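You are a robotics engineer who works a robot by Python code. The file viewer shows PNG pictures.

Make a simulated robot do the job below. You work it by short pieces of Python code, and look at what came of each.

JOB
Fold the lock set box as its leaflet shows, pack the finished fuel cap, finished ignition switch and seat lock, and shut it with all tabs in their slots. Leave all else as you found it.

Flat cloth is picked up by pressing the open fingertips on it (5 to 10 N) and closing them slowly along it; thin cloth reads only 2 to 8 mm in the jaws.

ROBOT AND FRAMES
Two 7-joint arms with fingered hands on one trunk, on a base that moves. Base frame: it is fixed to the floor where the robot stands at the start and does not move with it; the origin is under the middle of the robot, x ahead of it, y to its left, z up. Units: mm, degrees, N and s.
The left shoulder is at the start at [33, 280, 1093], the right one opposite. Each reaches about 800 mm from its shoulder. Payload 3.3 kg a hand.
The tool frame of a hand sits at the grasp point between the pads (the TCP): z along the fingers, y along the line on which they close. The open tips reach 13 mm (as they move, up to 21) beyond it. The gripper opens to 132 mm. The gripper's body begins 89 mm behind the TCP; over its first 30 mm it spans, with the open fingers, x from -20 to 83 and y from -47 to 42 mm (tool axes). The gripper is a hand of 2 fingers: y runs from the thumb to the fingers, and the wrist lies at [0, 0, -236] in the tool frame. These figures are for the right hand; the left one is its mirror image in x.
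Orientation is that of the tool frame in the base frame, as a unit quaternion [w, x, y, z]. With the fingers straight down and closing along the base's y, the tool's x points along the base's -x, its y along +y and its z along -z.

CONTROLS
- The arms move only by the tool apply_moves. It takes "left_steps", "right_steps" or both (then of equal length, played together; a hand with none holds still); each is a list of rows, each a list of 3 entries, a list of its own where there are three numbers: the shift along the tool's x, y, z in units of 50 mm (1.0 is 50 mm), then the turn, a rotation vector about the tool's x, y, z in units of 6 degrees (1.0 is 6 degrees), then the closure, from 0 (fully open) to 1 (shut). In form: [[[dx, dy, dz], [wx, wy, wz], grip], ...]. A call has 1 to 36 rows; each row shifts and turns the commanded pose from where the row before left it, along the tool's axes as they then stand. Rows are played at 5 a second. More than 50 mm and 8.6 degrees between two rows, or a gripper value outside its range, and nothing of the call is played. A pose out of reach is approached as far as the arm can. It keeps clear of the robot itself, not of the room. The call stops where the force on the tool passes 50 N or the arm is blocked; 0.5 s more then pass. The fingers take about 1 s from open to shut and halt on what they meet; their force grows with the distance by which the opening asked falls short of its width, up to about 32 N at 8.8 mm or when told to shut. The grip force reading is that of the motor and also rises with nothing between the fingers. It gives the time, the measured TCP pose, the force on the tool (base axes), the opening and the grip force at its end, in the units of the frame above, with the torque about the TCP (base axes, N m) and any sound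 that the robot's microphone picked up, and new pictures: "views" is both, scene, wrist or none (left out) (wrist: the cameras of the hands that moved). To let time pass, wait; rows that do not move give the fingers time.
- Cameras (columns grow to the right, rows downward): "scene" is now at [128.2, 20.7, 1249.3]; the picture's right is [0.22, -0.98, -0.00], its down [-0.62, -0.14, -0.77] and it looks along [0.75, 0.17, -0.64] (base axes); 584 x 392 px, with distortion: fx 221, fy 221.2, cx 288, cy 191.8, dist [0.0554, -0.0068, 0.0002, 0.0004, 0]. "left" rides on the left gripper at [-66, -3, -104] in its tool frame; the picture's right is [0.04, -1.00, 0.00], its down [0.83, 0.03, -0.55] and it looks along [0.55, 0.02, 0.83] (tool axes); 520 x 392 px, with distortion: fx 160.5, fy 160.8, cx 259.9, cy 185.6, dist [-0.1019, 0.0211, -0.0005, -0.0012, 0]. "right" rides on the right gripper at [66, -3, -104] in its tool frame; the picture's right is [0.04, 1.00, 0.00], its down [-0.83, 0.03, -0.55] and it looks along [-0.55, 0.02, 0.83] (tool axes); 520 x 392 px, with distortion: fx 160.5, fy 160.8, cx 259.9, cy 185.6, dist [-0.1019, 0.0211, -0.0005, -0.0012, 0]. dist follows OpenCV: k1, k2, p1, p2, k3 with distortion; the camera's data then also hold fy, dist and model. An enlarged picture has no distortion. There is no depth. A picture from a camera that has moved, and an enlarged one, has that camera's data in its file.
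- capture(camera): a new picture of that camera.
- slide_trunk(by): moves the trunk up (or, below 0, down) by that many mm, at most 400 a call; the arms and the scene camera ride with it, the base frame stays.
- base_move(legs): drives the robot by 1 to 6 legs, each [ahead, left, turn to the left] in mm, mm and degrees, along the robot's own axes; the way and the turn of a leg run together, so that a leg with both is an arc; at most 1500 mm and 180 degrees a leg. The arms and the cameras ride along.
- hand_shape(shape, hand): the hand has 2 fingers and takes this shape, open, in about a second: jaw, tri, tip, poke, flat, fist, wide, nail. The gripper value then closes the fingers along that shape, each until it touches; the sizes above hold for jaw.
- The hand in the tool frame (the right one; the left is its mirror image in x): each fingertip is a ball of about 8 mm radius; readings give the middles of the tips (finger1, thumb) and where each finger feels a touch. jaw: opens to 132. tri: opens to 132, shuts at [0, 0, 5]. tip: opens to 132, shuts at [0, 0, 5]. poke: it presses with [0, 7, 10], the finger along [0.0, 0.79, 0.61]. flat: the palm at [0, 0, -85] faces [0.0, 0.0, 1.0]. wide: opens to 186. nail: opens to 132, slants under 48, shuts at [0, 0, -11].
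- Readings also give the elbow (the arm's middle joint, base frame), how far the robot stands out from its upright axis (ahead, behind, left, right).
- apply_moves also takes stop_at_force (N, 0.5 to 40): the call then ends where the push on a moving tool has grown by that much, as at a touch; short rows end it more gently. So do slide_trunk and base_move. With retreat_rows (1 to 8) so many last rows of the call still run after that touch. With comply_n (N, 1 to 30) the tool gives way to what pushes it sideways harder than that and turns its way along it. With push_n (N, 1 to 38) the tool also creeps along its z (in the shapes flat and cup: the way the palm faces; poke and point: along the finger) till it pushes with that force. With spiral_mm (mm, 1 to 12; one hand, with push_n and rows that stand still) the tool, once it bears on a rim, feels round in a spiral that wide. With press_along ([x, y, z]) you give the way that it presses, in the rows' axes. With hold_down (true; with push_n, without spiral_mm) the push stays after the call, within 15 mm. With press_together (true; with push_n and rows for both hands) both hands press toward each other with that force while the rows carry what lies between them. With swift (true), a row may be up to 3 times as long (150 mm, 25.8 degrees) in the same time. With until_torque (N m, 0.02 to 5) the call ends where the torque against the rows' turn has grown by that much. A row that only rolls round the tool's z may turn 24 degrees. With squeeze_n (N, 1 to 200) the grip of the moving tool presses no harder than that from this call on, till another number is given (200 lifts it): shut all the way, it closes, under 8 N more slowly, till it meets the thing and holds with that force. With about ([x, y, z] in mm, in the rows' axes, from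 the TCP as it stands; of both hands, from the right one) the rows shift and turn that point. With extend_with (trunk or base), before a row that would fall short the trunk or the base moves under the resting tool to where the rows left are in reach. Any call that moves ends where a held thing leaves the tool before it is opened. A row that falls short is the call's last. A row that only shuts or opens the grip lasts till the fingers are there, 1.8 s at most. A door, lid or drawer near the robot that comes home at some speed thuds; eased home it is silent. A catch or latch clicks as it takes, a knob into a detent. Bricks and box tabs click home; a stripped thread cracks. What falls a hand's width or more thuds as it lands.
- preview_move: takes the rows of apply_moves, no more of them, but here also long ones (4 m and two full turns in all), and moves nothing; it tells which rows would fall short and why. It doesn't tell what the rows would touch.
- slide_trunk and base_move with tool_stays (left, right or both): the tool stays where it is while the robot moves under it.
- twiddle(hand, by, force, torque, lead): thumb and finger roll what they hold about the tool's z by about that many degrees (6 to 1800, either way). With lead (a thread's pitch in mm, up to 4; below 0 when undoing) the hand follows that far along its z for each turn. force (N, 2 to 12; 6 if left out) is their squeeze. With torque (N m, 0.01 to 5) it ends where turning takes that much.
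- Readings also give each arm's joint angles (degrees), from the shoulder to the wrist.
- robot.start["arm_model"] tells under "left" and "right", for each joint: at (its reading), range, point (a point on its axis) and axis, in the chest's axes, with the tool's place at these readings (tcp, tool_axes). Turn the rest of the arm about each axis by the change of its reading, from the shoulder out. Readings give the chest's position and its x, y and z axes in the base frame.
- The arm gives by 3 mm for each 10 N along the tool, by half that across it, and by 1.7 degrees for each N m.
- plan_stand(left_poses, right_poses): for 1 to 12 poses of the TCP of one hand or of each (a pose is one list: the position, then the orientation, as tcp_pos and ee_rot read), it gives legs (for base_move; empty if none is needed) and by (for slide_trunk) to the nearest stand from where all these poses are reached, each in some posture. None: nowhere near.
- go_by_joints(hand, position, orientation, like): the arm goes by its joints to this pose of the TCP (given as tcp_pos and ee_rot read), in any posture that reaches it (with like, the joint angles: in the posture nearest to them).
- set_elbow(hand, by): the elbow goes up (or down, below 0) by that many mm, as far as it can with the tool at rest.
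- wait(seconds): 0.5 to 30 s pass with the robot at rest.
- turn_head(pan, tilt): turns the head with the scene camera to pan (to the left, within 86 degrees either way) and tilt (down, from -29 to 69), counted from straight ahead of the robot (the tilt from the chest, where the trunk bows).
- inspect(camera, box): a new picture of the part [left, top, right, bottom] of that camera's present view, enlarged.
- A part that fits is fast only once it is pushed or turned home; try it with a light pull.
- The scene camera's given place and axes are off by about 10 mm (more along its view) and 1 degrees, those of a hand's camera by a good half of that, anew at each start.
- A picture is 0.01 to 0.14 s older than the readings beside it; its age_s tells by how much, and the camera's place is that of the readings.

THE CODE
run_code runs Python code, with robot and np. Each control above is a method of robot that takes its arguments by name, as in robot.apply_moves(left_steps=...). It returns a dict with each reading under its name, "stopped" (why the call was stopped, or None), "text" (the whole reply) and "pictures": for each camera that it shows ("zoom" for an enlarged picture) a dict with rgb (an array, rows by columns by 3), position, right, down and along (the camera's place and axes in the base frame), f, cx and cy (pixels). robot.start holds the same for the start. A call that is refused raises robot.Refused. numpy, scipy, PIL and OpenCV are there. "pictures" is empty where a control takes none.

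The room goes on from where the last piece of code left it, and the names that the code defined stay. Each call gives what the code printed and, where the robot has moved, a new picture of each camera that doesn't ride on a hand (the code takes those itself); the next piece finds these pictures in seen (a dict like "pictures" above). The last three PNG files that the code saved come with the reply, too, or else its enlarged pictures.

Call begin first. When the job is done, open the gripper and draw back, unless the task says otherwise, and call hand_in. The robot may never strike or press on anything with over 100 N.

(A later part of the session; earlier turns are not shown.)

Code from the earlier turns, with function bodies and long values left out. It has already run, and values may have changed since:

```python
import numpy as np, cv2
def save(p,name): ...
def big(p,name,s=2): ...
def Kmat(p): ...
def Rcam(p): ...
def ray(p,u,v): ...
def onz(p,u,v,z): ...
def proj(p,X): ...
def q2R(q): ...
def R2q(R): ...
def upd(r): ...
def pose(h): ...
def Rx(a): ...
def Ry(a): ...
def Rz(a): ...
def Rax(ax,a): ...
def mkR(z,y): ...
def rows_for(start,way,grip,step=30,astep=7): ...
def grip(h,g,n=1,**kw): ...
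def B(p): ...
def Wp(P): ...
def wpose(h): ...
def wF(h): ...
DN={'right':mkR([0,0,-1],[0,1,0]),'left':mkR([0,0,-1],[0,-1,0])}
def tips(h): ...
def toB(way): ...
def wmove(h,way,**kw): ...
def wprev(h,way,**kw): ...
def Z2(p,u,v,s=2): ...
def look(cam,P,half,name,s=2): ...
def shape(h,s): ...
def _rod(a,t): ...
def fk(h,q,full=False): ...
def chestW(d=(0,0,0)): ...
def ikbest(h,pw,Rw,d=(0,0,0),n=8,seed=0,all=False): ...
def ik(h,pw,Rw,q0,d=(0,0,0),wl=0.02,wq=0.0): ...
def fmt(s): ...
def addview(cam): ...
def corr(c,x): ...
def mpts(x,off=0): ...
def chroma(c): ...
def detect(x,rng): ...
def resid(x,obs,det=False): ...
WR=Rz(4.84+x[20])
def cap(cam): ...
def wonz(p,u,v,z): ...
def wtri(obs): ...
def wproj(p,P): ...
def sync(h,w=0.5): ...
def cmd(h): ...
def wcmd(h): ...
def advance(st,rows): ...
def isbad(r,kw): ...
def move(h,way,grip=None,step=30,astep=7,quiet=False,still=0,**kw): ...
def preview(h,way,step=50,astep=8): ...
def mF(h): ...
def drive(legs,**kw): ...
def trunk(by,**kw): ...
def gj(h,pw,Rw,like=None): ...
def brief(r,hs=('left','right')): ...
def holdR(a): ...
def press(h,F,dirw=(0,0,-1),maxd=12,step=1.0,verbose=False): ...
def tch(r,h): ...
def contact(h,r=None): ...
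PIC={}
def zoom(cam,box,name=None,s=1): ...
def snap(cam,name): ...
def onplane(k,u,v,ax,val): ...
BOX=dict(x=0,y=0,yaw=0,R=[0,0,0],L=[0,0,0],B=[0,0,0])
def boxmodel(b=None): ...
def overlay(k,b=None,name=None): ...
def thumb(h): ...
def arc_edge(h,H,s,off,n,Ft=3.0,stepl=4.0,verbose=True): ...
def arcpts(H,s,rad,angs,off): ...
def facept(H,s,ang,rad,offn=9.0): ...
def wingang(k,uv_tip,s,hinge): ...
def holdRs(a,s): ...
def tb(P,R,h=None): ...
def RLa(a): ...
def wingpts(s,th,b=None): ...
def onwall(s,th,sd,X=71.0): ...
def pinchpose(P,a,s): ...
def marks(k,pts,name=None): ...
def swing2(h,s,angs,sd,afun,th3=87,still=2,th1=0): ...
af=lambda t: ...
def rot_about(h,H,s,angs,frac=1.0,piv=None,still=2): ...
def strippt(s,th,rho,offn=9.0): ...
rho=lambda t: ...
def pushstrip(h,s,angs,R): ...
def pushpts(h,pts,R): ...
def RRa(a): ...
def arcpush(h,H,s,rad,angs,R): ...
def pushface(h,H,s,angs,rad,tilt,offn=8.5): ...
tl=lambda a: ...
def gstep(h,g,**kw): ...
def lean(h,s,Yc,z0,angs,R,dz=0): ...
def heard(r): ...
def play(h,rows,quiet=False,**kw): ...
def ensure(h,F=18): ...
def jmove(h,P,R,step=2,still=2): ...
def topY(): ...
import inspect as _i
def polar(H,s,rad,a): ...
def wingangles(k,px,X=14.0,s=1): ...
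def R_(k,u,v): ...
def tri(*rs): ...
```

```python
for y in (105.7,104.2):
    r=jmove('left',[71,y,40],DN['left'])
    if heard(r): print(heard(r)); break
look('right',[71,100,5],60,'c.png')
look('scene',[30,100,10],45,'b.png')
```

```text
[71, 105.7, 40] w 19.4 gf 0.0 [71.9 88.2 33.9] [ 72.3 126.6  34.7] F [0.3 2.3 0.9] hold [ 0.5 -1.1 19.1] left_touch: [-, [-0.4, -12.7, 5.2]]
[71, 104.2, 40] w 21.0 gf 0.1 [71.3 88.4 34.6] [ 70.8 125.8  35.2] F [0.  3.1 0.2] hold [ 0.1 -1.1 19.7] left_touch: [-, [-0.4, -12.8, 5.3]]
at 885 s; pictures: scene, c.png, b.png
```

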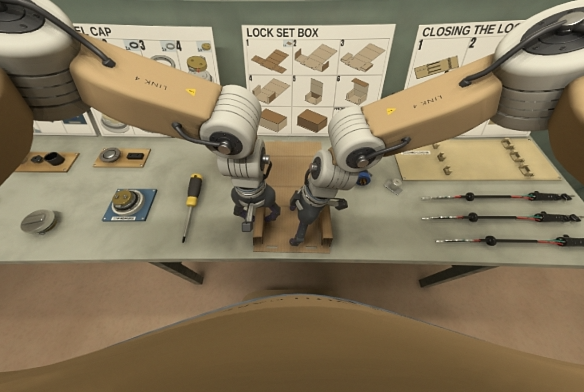

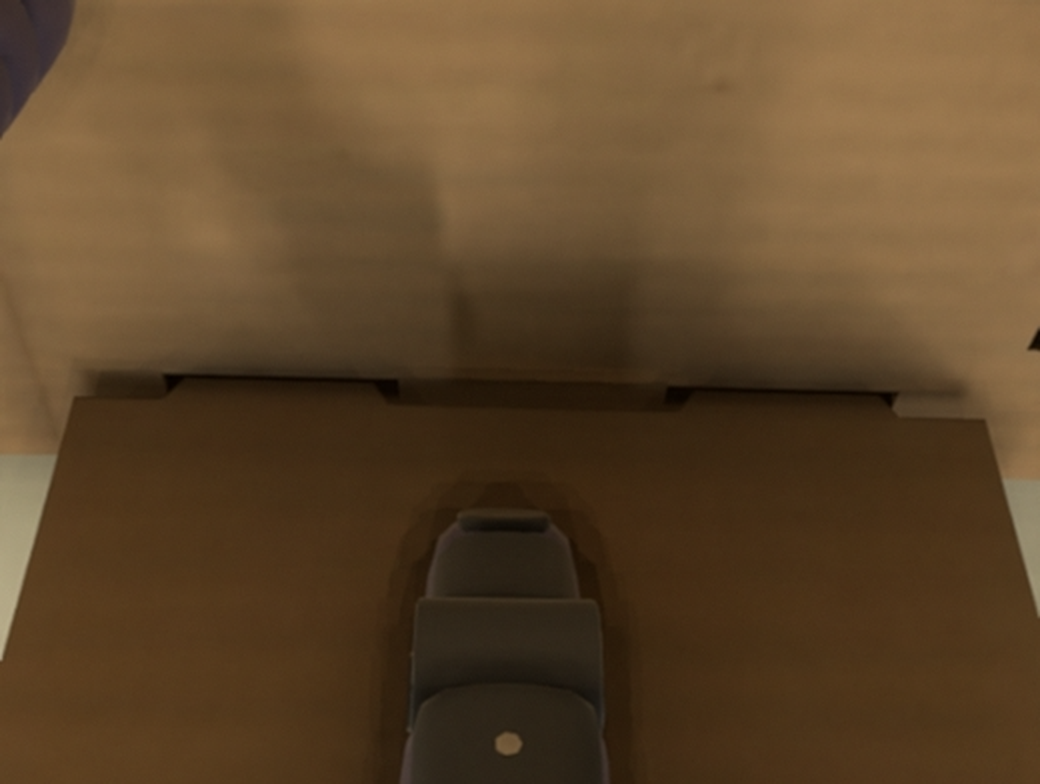

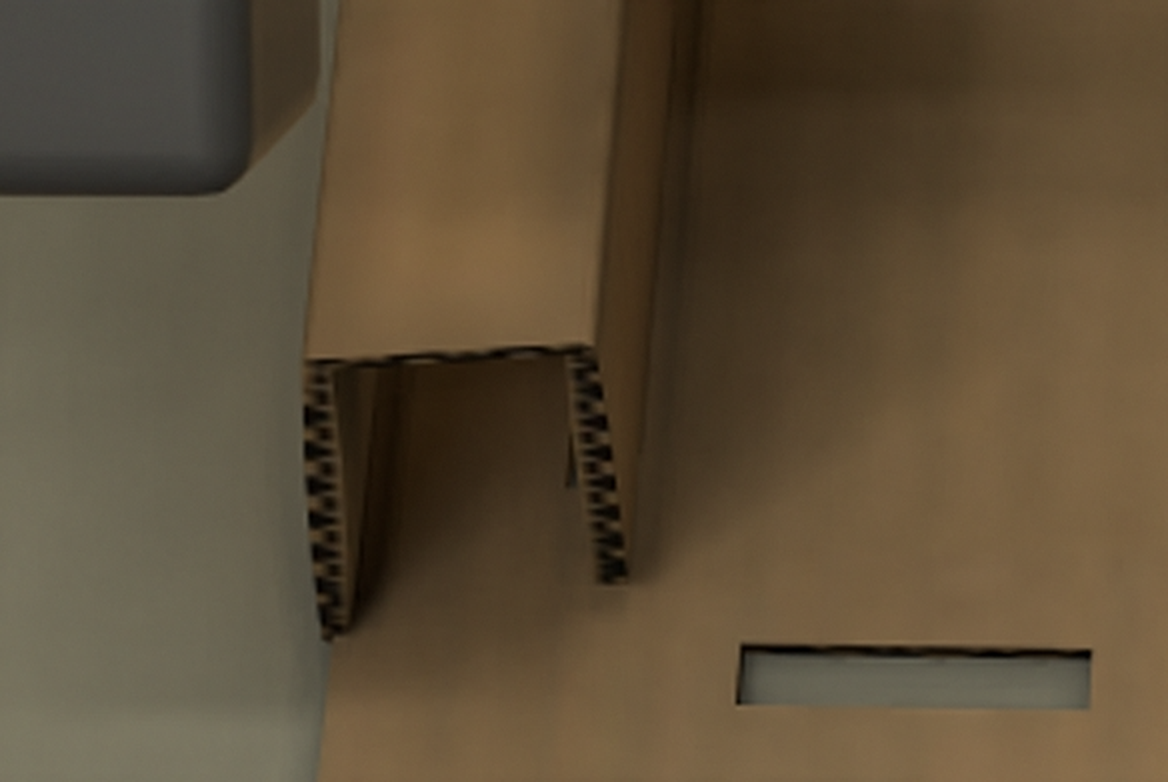

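```python
r=gstep('left',0.865)
look('scene',[30,100,10],45,'a.png')
if not heard(r):
  r=jmove('left',[71,103.2,39],DN['left']); print(heard(r))
look('right',[71,100,5],60,'c.png')
look('scene',[30,100,10],45,'b.png')
```

```text
0.865 w 18.6 gf 2.0 [71.4 92.3 34.5] [ 70.9 125.5  35.1] F [ 0.3  3.3 -0.1] hold [ 0.  -0.9 19. ] left_touch: [[0.4, 7.1, 2.4], [0.1, -12.1, 5.6]]
[71, 103.2, 39] w 18.0 gf 3.0 [71.  89.8 34.1] [ 70.6 123.3  34.9] F [0.5 2.8 1.8] hold [ 0.1 -1.4 19.2] left_touch: [[-0.6, 7.0, 3.4], [-0.2, -13.4, 6.2]]
[]
at 888 s; pictures: scene, a.png, c.png, b.png
```

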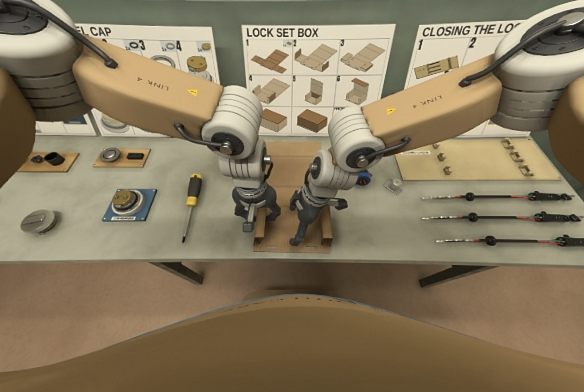

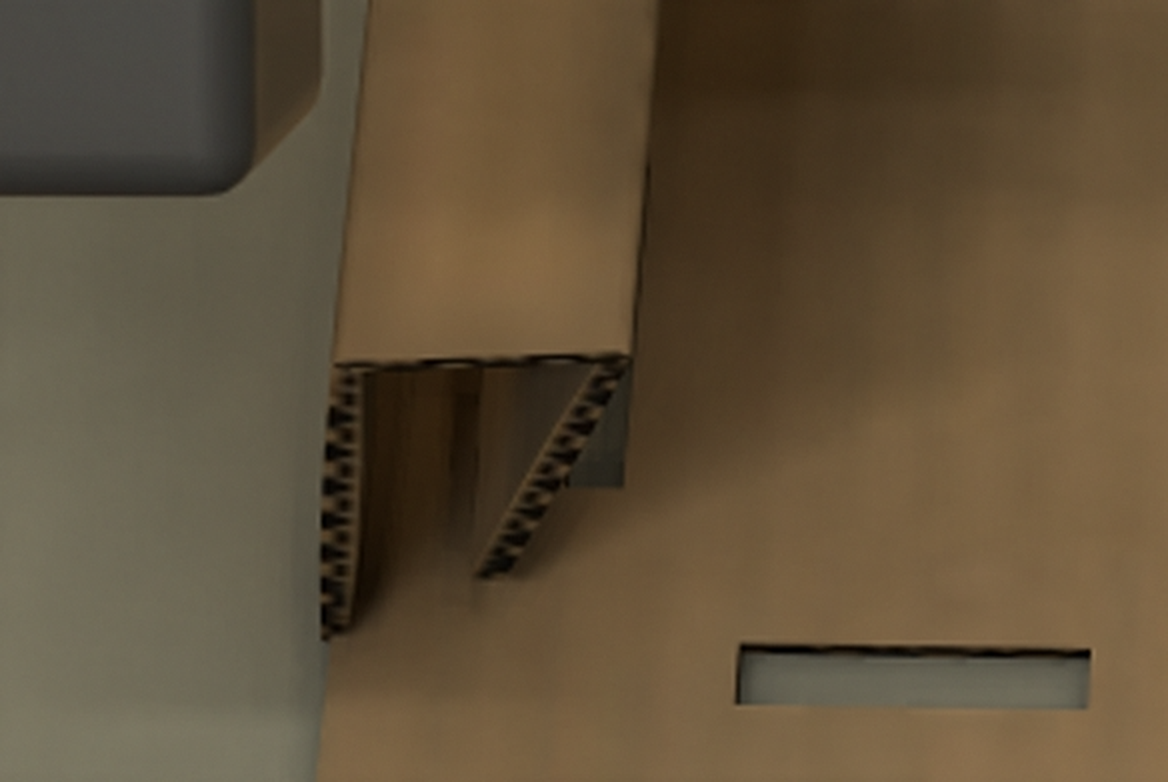

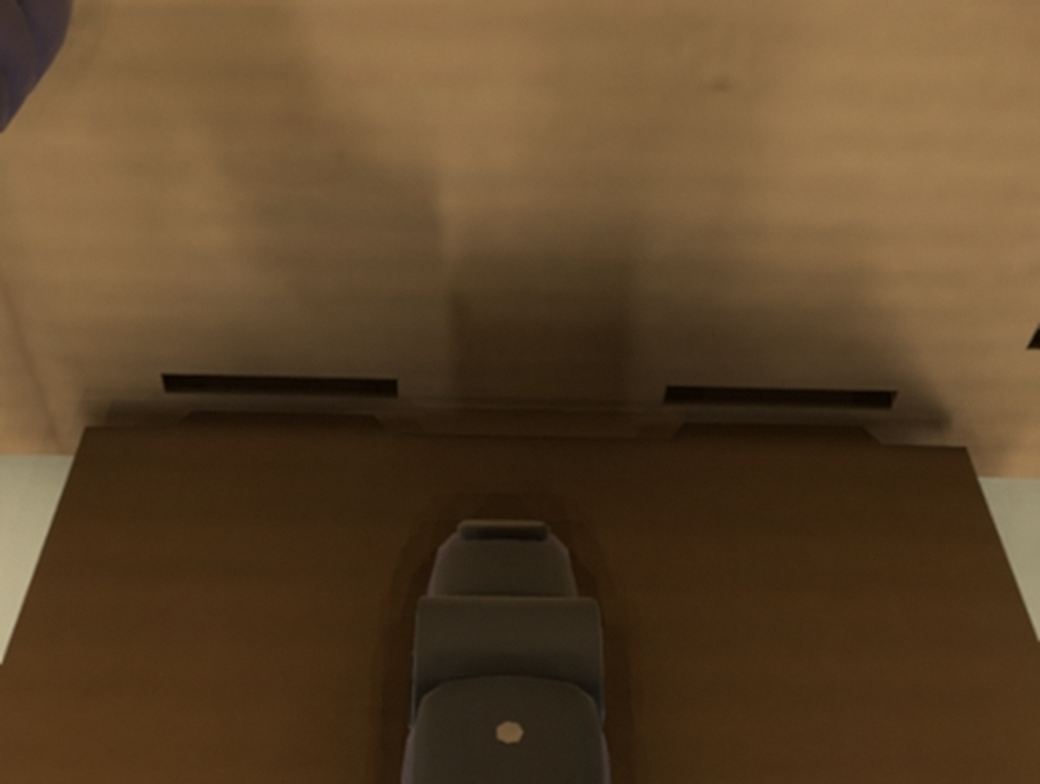

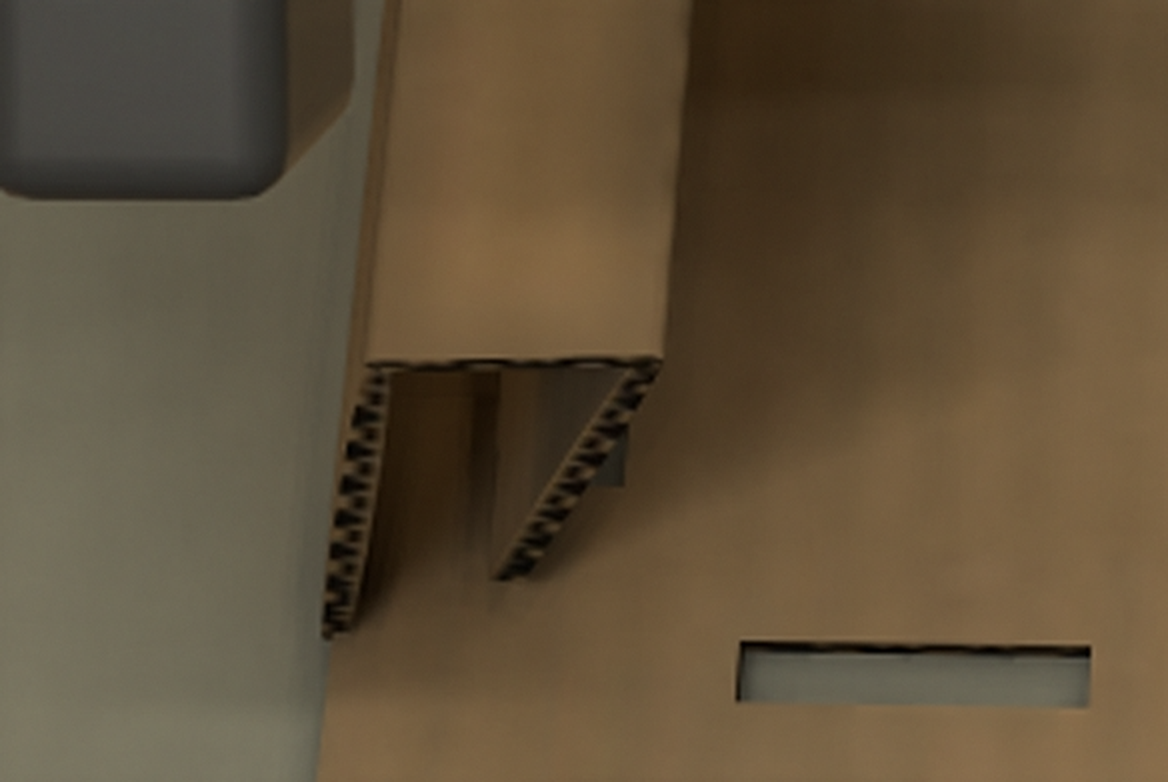

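```python
r=gstep('left',0.835)
look('scene',[30,100,10],45,'a.png')
if not heard(r):
  r=gstep('left',0.78)
look('right',[71,100,5],60,'c.png')
look('scene',[30,100,10],45,'b.png')
```

```text
0.835 w 20.2 gf 0.0 [70.8 85.5 34.7] [ 70.6 123.   35.2] F [0.2 2.3 1. ] hold [ 0.1 -0.6 18.8] left_touch: [-, [0.1, -13.5, 7.4]]
0.78 w 29.8 gf 0.1 [71.1 80.9 33. ] [ 72.  125.8  34.8] F [-0.   0.9  0.4] hold [ 0.8 -0.7 19.1]
at 890 s; pictures: scene, a.png, c.png, b.png
```

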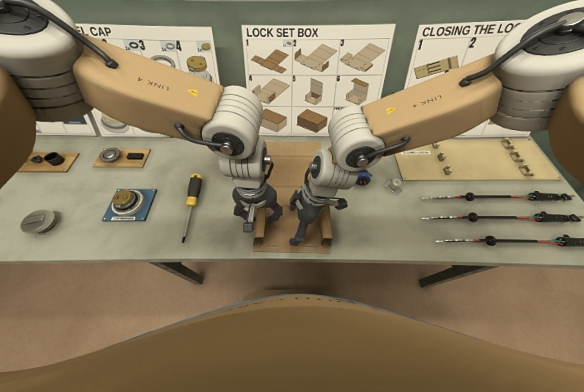

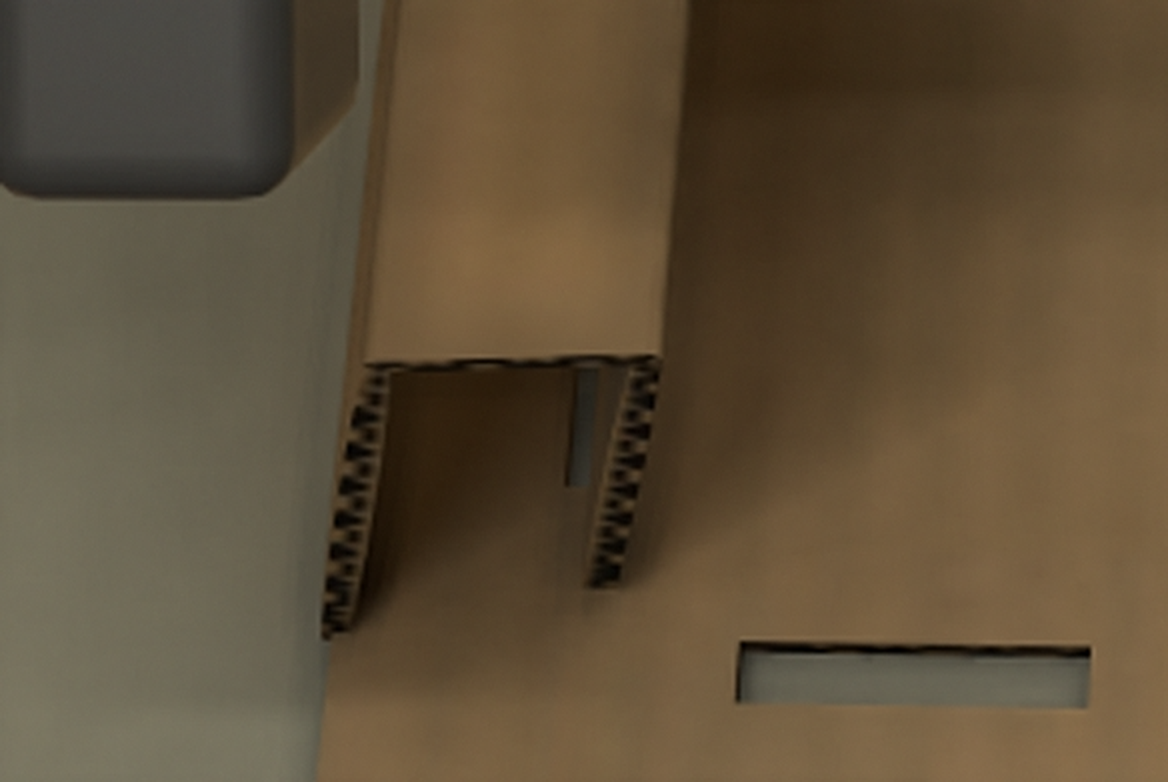

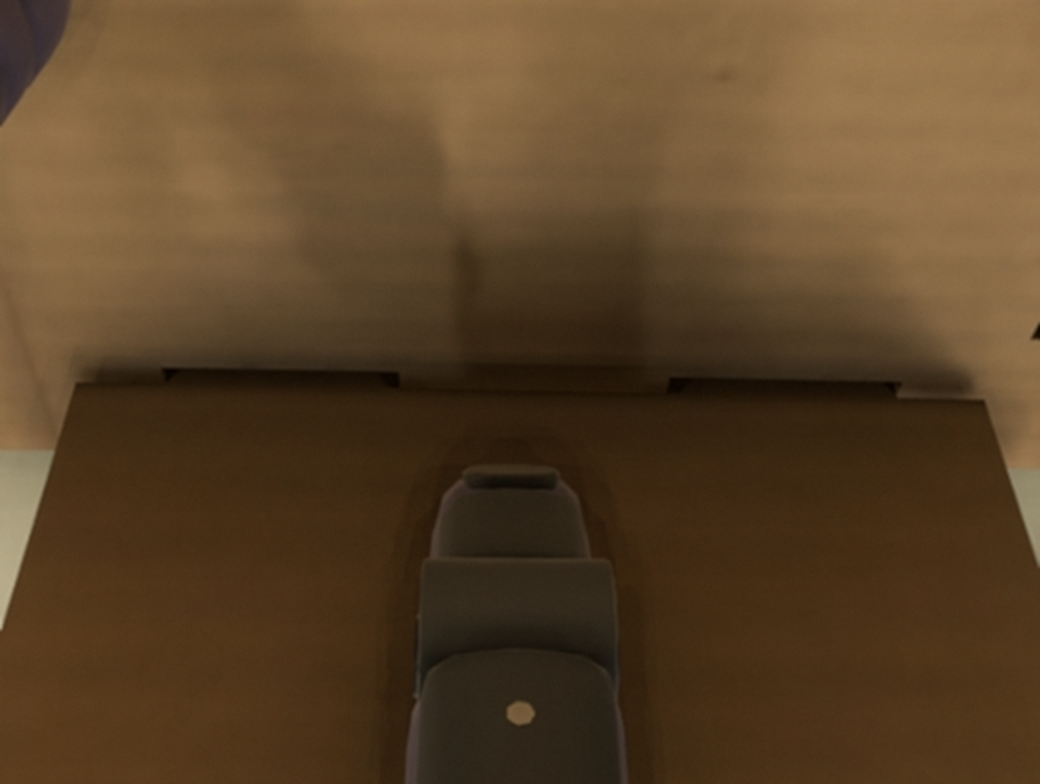

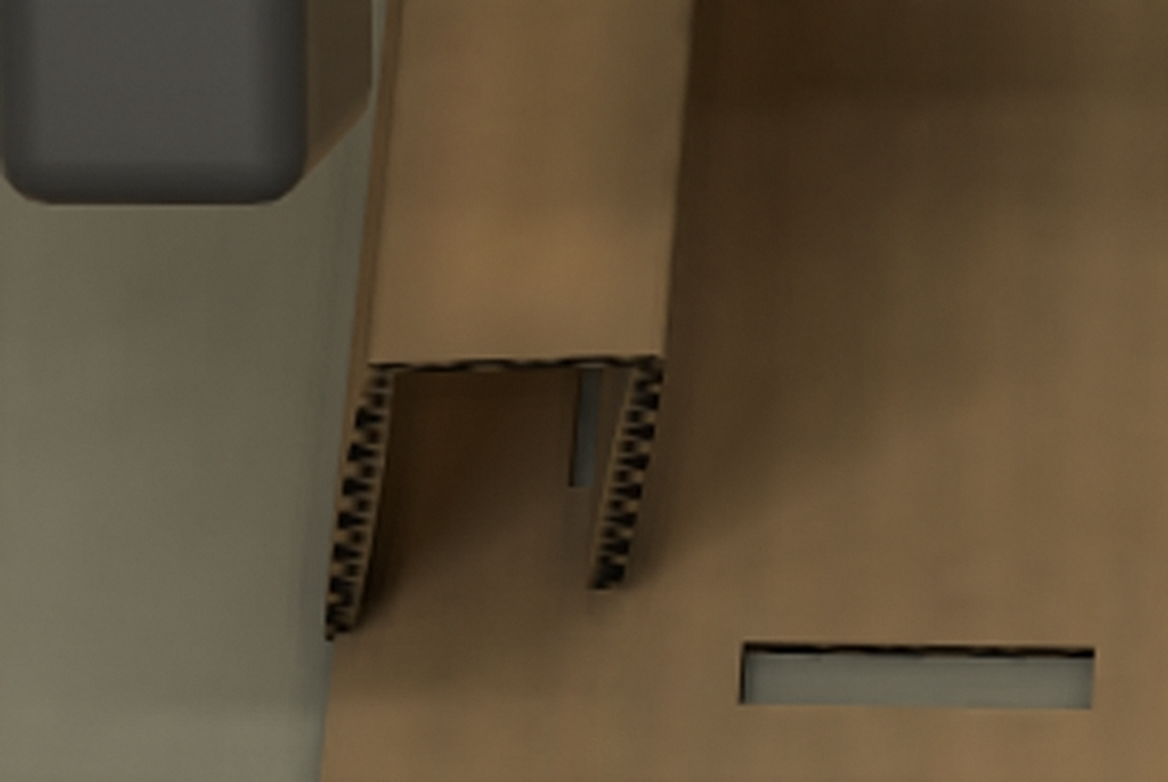

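```python
r=gstep('left',0.6)
r=wmove('left',[([71,103.2,100],DN['left'])],still=1,quiet=True)
r=grip('left',1.0,n=4,quiet=True)
r=jmove('left',[71,99,84],DN['left'],step=8)
for z in (81,79.5,78,76.5,75):
    r=jmove('left',[71,99,z],DN['left'])
    if heard(r) or mF('left')[2]>2.5: print(heard(r)); break
look('right',[71,100,35],70,'c.png')
look('scene',[40,100,30],70,'b.png')
```

```text
0.6 w 52.5 gf 0.2 [71.2 69.8 33.5] [ 71.1 138.5  32.9] F [ 0.4  0.1 -0.1] hold [ 0.2 -0.2 18.8] 
[71, 99, 84] w 0.0 gf 31.8 [71.3 95.5 80. ] [ 69.9 104.4  81.9] F [-0.2 -0.1 -0.4] hold [ 0.3 -0.5 19.8] 
[71, 99, 81] w 0.0 gf 32.0 [70.9 94.  76.6] [ 69.5 102.9  78.5] F [ 0.4 -0.1  0.1] hold [ 0.  -0.6 18.4] 
[71, 99, 79.5] w 0.0 gf 32.2 [71.6 95.6 75.3] [ 70.2 104.5  77.2] F [-0.4  0.   0.3] hold [ 0.2 -0.8 19.3] 
[71, 99, 78] w 0.0 gf 32.5 [73.2 94.3 74.7] [ 71.9 103.2  76.6] F [ 0.1 -0.3  1.5] hold [ 0.3 -0.5 18.5] 
  >> ['heard: click, click']
[71, 99, 76.5] w 0.0 gf 32.2 [73.2 94.  74.2] [ 71.8 102.9  76.1] F [ 0.2 -0.1  5.2] hold [ 0.8 -0.2 18.6] 
['heard: click, click']
at 900 s; pictures: scene, c.png, b.png
```

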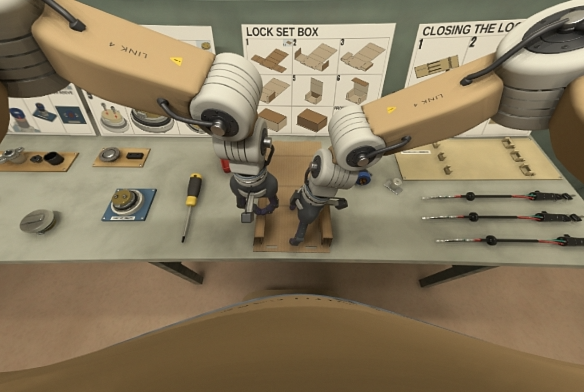

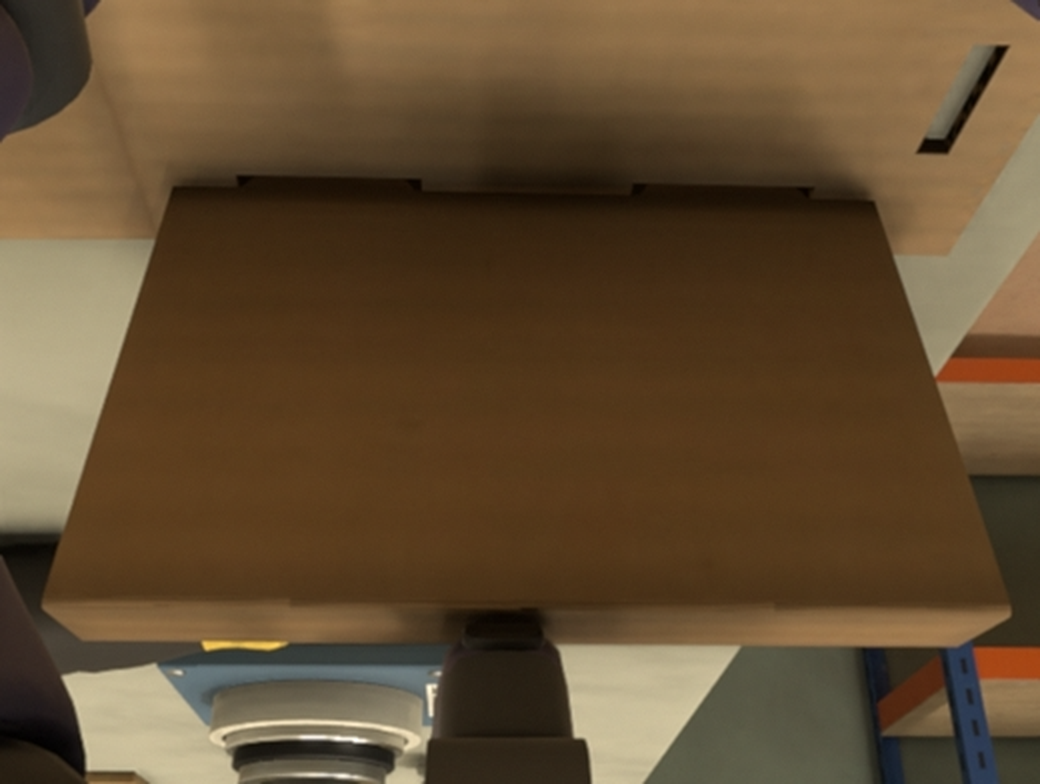

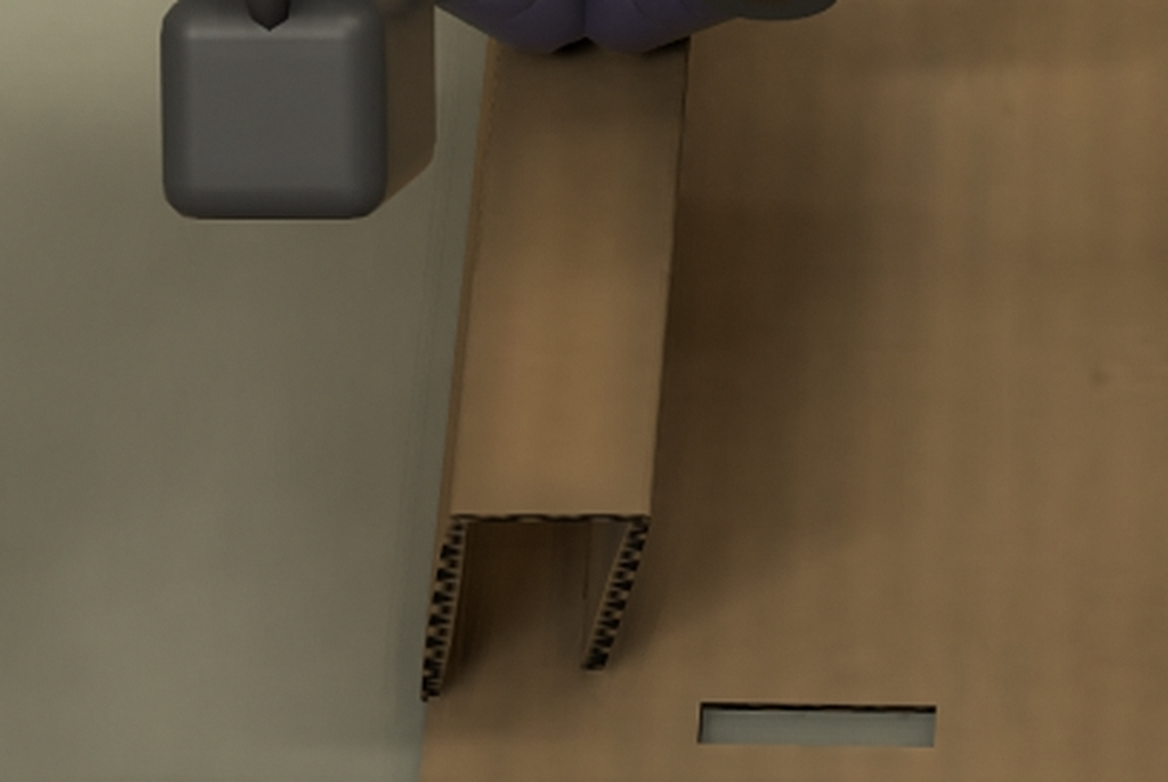

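```python
r=jmove('left',[71,99,75.3],DN['left'])
for y in (101,103,105):
    r=jmove('left',[71,y,75.6],DN['left'])
    if heard(r): print(heard(r))
look('right',[71,100,35],70,'c.png')
look('scene',[40,100,30],70,'b.png')
```

```text
[71, 99, 75.3] w 0.0 gf 32.0 [71.4 94.6 74.3] [ 71.4 104.1  75.4] F [-0.2 -0.8  8.5] hold [ 1.2  0.6 17.8] 
[71, 101, 75.6] w 0.0 gf 31.8 [73.  94.6 73.6] [ 71.9 104.2  75.9] F [-0.2 -3.9  8.5] hold [ 1.1  0.6 18.9] 
[71, 103, 75.6] w 0.0 gf 32.5 [72.5 97.4 74. ] [ 71.4 107.   76.3] F [-0.5 -3.2  8.4] hold [ 0.3  0.1 18.8] 
[71, 105, 75.6] w 0.0 gf 32.5 [73.7 99.8 74. ] [ 72.5 109.4  76.3] F [-0.5 -2.1  5.7] hold [ 0.5 -0.1 18.2]
at 903 s; pictures: scene, c.png, b.png
```

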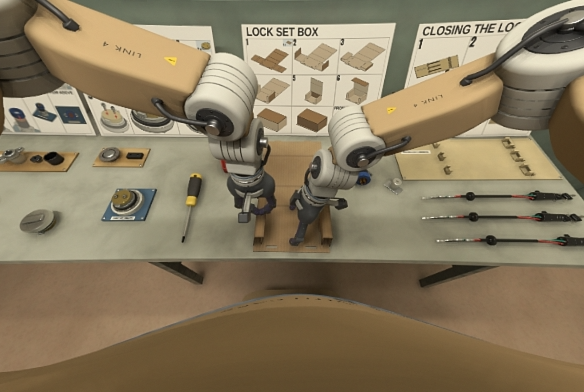

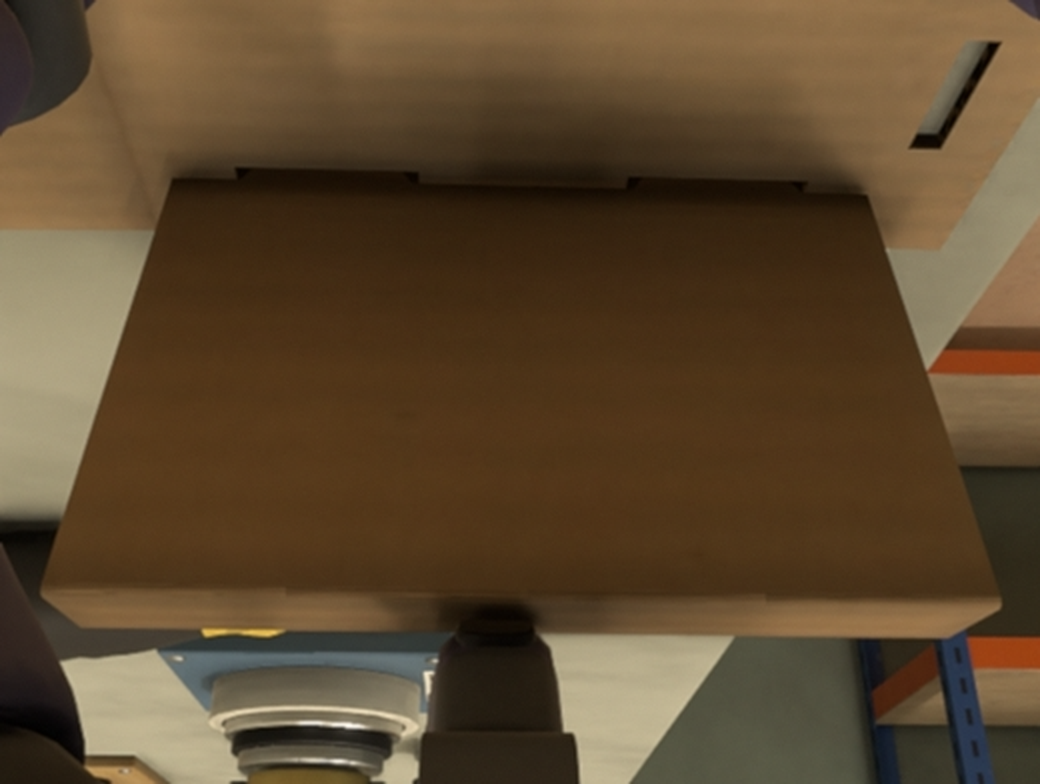

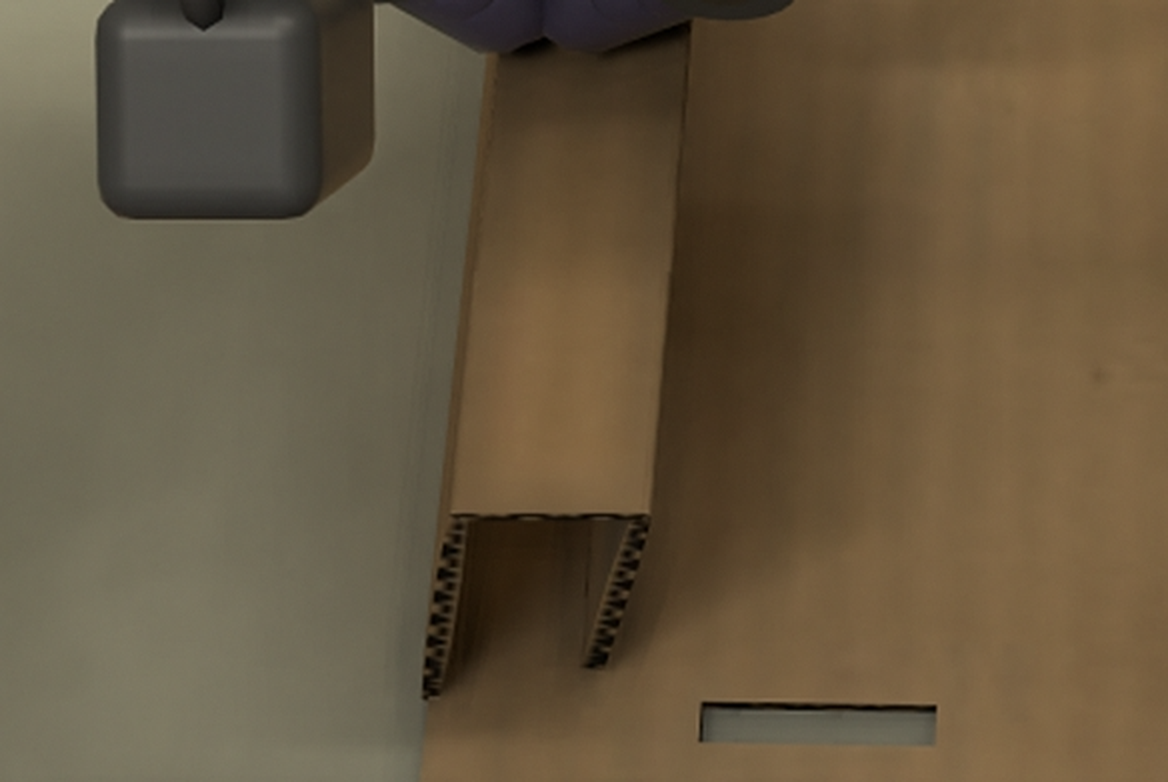

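```python
r=wmove('left',[([71,104,80],DN['left']),([71,110,125],DN['left'])],still=2,quiet=True)
print(wingangles('b',[(431,697),(459,520),(642,518),(596,668)],13.9))
BOX['L']=[102,78,101]
look('scene',[40,25,30],125,'a.png'); overlay('a')
look('scene',[20,105,30],45,'b.png'); overlay('b')
```

```text
(array([[ 13.9, 120.1,  -1.7],
       [ 13.9, 108.3,  58.6],
       [ 13.9,  88.2,  59.5],
       [ 13.9,  99. ,   9.3]]), [(np.float64(101.1), np.float64(61.4)), (np.float64(76.3), np.float64(20.1)), (np.float64(104.8), np.float64(51.3))])
at 904 s; pictures: scene, a.png, b.png
```

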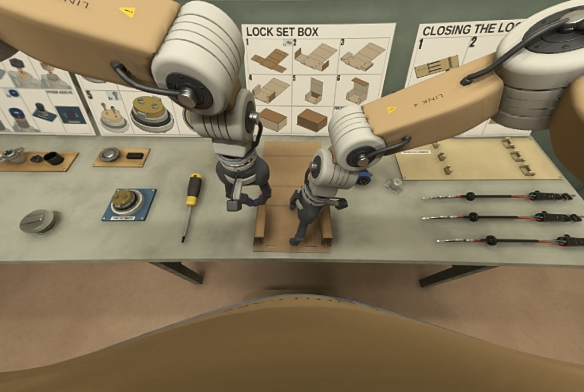

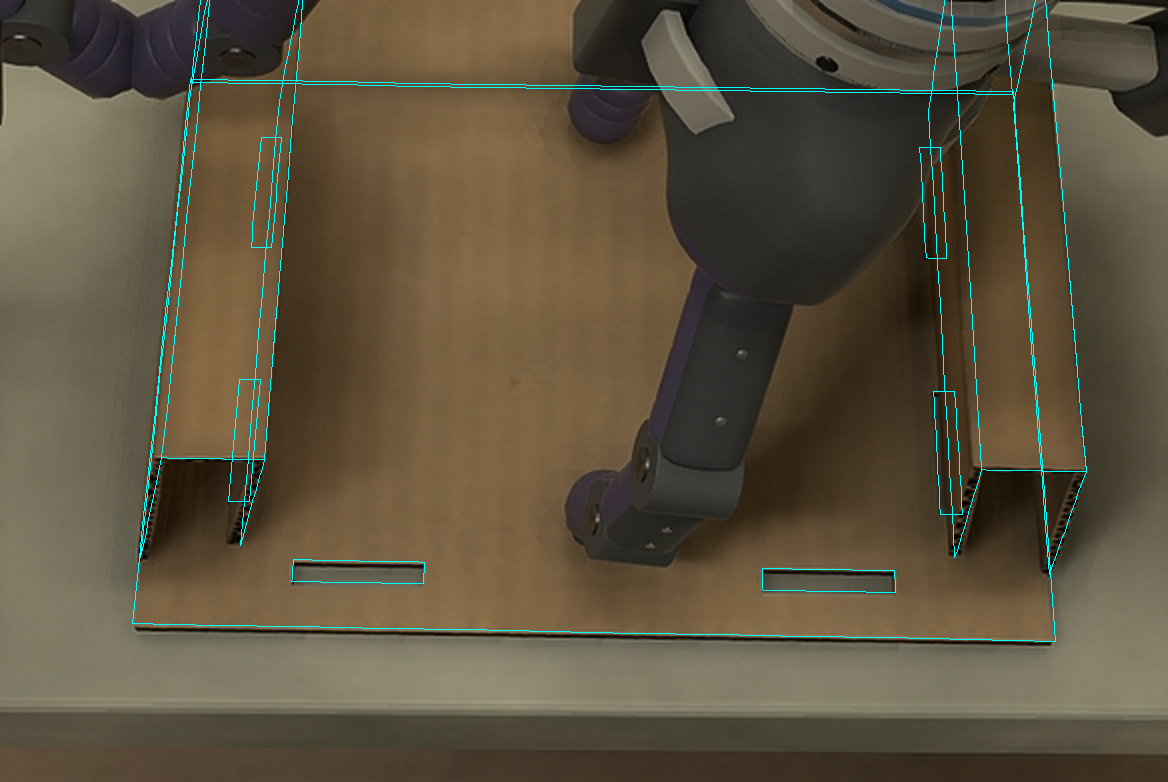

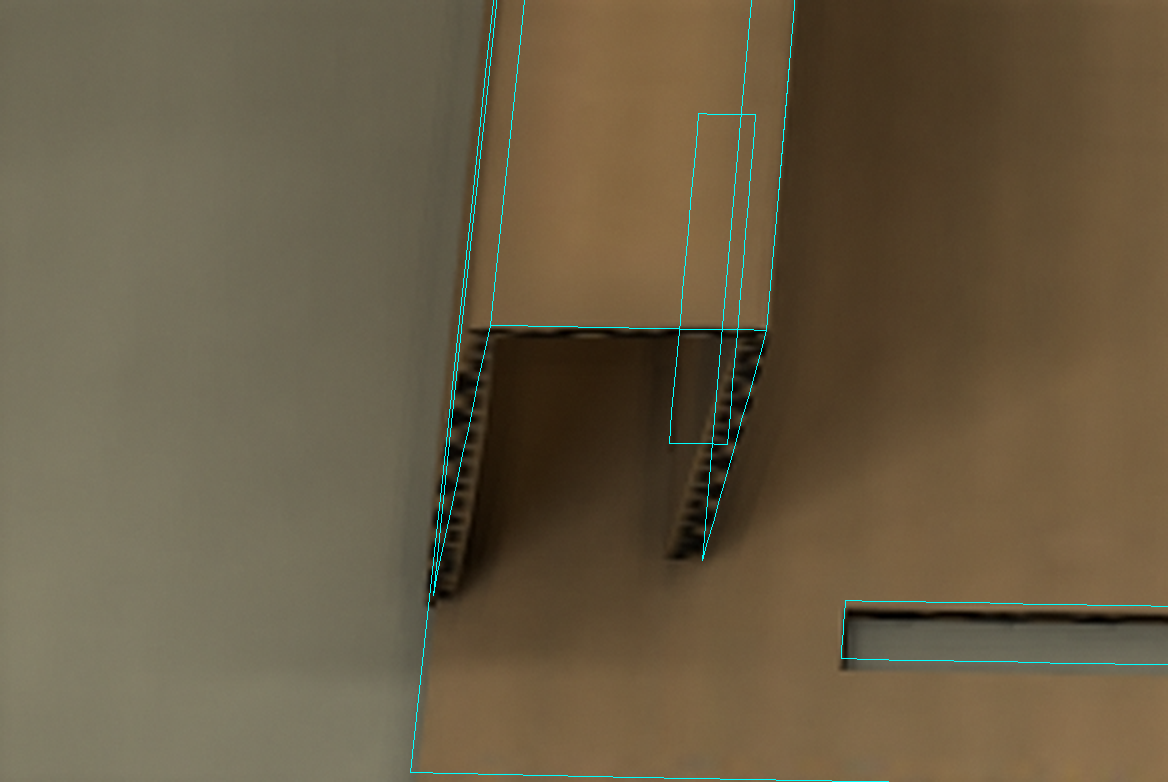

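```python
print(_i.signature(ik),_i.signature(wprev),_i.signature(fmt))
Rf=Ry(-35)@DN['left']; print(Rf)
P=np.array([71,115,85.])
print(wprev('left',[([71,115,125],Rf),(P,Rf)]))
```

```text
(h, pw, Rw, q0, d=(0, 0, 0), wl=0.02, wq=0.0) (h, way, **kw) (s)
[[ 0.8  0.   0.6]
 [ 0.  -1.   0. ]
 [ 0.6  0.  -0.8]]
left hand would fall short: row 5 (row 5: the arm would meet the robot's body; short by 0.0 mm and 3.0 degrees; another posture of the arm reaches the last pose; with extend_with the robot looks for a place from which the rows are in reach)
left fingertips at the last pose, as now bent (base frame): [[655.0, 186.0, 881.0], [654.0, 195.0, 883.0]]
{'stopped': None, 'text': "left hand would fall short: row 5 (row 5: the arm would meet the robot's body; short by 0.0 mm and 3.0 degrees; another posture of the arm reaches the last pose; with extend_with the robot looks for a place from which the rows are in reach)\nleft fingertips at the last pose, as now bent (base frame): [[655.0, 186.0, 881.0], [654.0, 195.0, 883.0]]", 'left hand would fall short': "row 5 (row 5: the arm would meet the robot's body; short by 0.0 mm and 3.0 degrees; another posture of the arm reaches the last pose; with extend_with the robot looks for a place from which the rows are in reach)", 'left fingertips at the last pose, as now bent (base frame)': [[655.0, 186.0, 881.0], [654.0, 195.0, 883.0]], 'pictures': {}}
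at 904 s; pictures: scene
```

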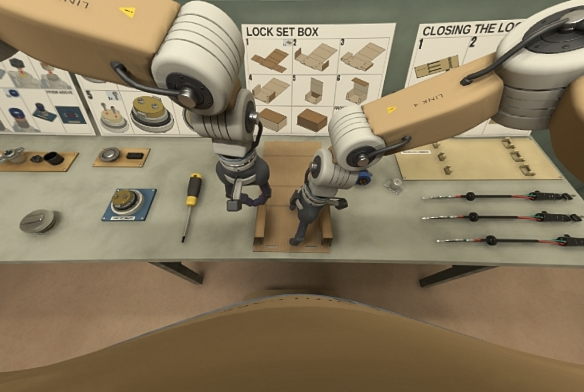

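```python
Rh=holdRs(35,-1); print(Rh)
r=grip('left',0.62,n=3,quiet=True)
x=wprev('left',[([71,130,135],holdRs(15,-1)),([71,95,100],Rh)])
```

```text
[[ 0.  -1.   0. ]
 [-0.8  0.  -0.6]
 [ 0.6  0.  -0.8]]
every row is in reach
left fingertips at the last pose, as now bent (base frame): [[621.0, 165.0, 896.0], [688.0, 170.0, 896.0]]
at 906 s; pictures: scene
```

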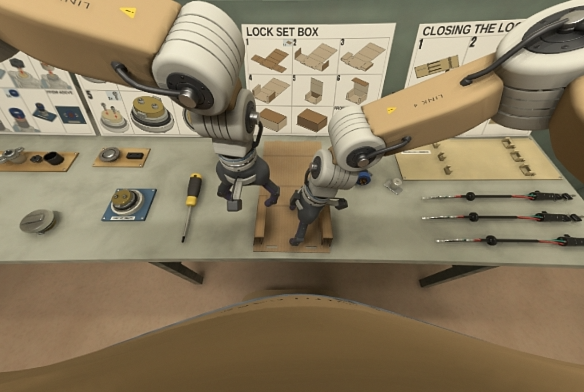

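```python
r=wmove('left',[([71,130,135],holdRs(15,-1)),([71,95,100],Rh)],still=1,quiet=True)
r=jmove('left',[70,91.5,80],Rh,step=6)
look('scene',[60,90,60],70,'a.png'); overlay('a')
look('right',[71,90,60],70,'c.png')
```

```text
[70, 91.5, 80] w 50.0 gf 0.0 [38.7 89.9 76.6] [106.2  89.8  76.6] F [ 0.3  0.1 -0.2] hold [ 0.5 -1.8 18.8]
at 911 s; pictures: scene, a.png, c.png
```

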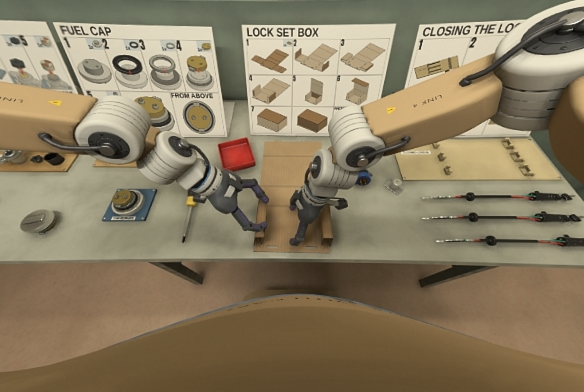

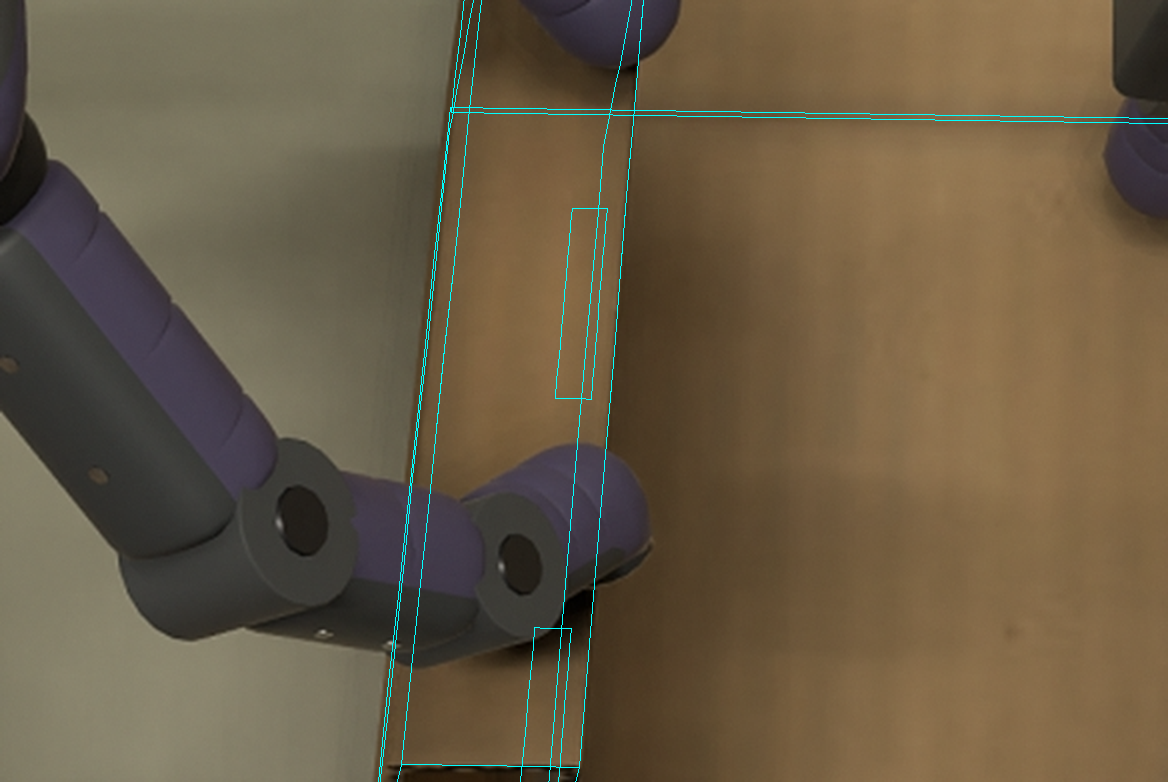

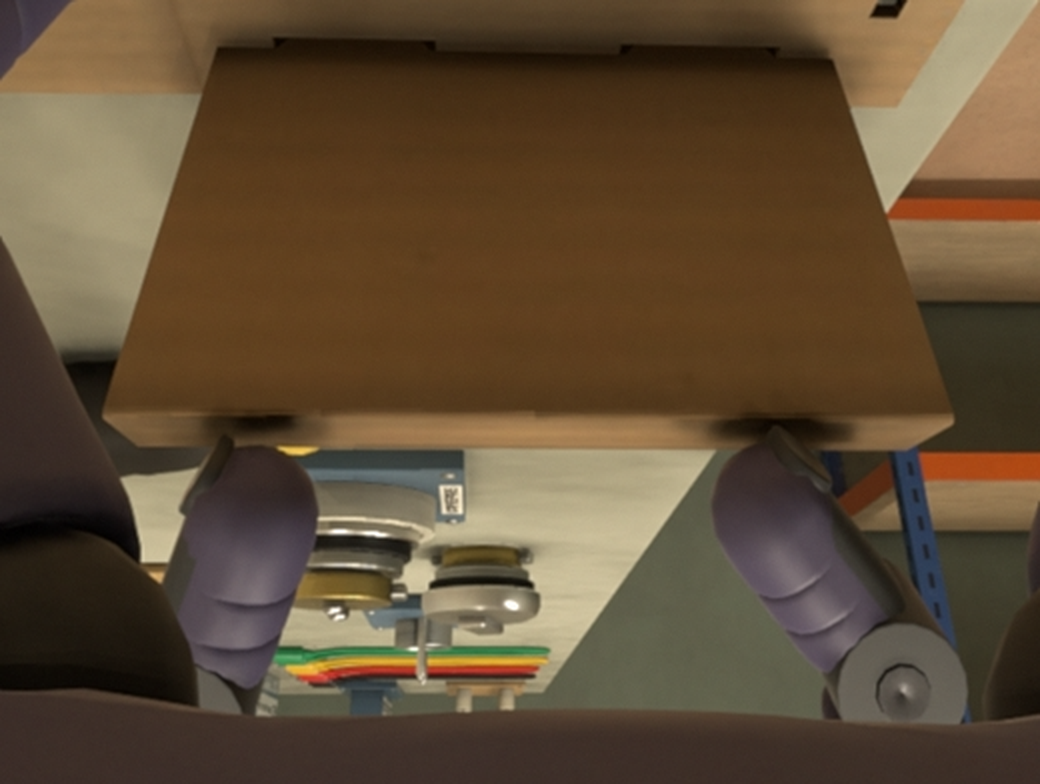

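```python
r=jmove('left',[69,86.5,78],Rh,step=6)
for z in (75.5,74,72.5,71.5,70.5,69.5,68.5):
    r=jmove('left',[69,86.5,z],Rh)
    if heard(r): print(heard(r))
    if mF('left')[2]>5: break
look('scene',[45,95,40],70,'a.png')
look('right',[71,90,45],70,'c.png')
```

```text
[69, 86.5, 78] w 50.0 gf 0.0 [36.  85.1 74.6] [103.5  85.2  74.6] F [ 0.1 -0.4 -0.4] hold [-0.1 -1.7 20.1] 
[69, 86.5, 75.5] w 50.0 gf 0.1 [36.8 85.5 72.8] [103.3  86.4  72.9] F [-0.7 -0.6  0.5] hold [-0.3 -0.9 17.8] left_touch: [-, [-6.8, -32.9, 7.2]]
[69, 86.5, 74] w 50.1 gf 0.1 [35.6 83.9 70.6] [102.1  84.5  70.7] F [ 0.3 -0.6  2.4] hold [ 0.4 -1.9 18.6] left_touch: [[-6.6, 32.9, 5.5], [-6.9, -33.7, 6.3]]
[69, 86.5, 72.5] w 49.5 gf 0.0 [36.7 84.5 71.1] [103.2  85.3  71.2] F [-0.6 -2.   3.7] hold [ 0.5 -1.5 19. ] left_touch: [[-7.3, 33.7, 5.3], [-7.0, -32.7, 5.0]]
[69, 86.5, 71.5] w 51.6 gf 0.1 [36.6 84.2 68.4] [103.5  85.9  69.4] F [-0.  -2.4  3.8] hold [ 0.4 -1.7 18.9] left_touch: [[-6.9, 34.2, 4.4], [-6.8, -34.4, 3.7]]
[69, 86.5, 70.5] w 50.1 gf 0.3 [36.4 84.3 67.9] [103.6  85.   67.9] F [ 0.  -3.2  5.1] hold [-0.3 -1.  18.1] left_touch: [[-6.3, 34.0, 3.9], [-6.4, -33.9, 3.3]]
at 917 s; pictures: scene, a.png, c.png
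```

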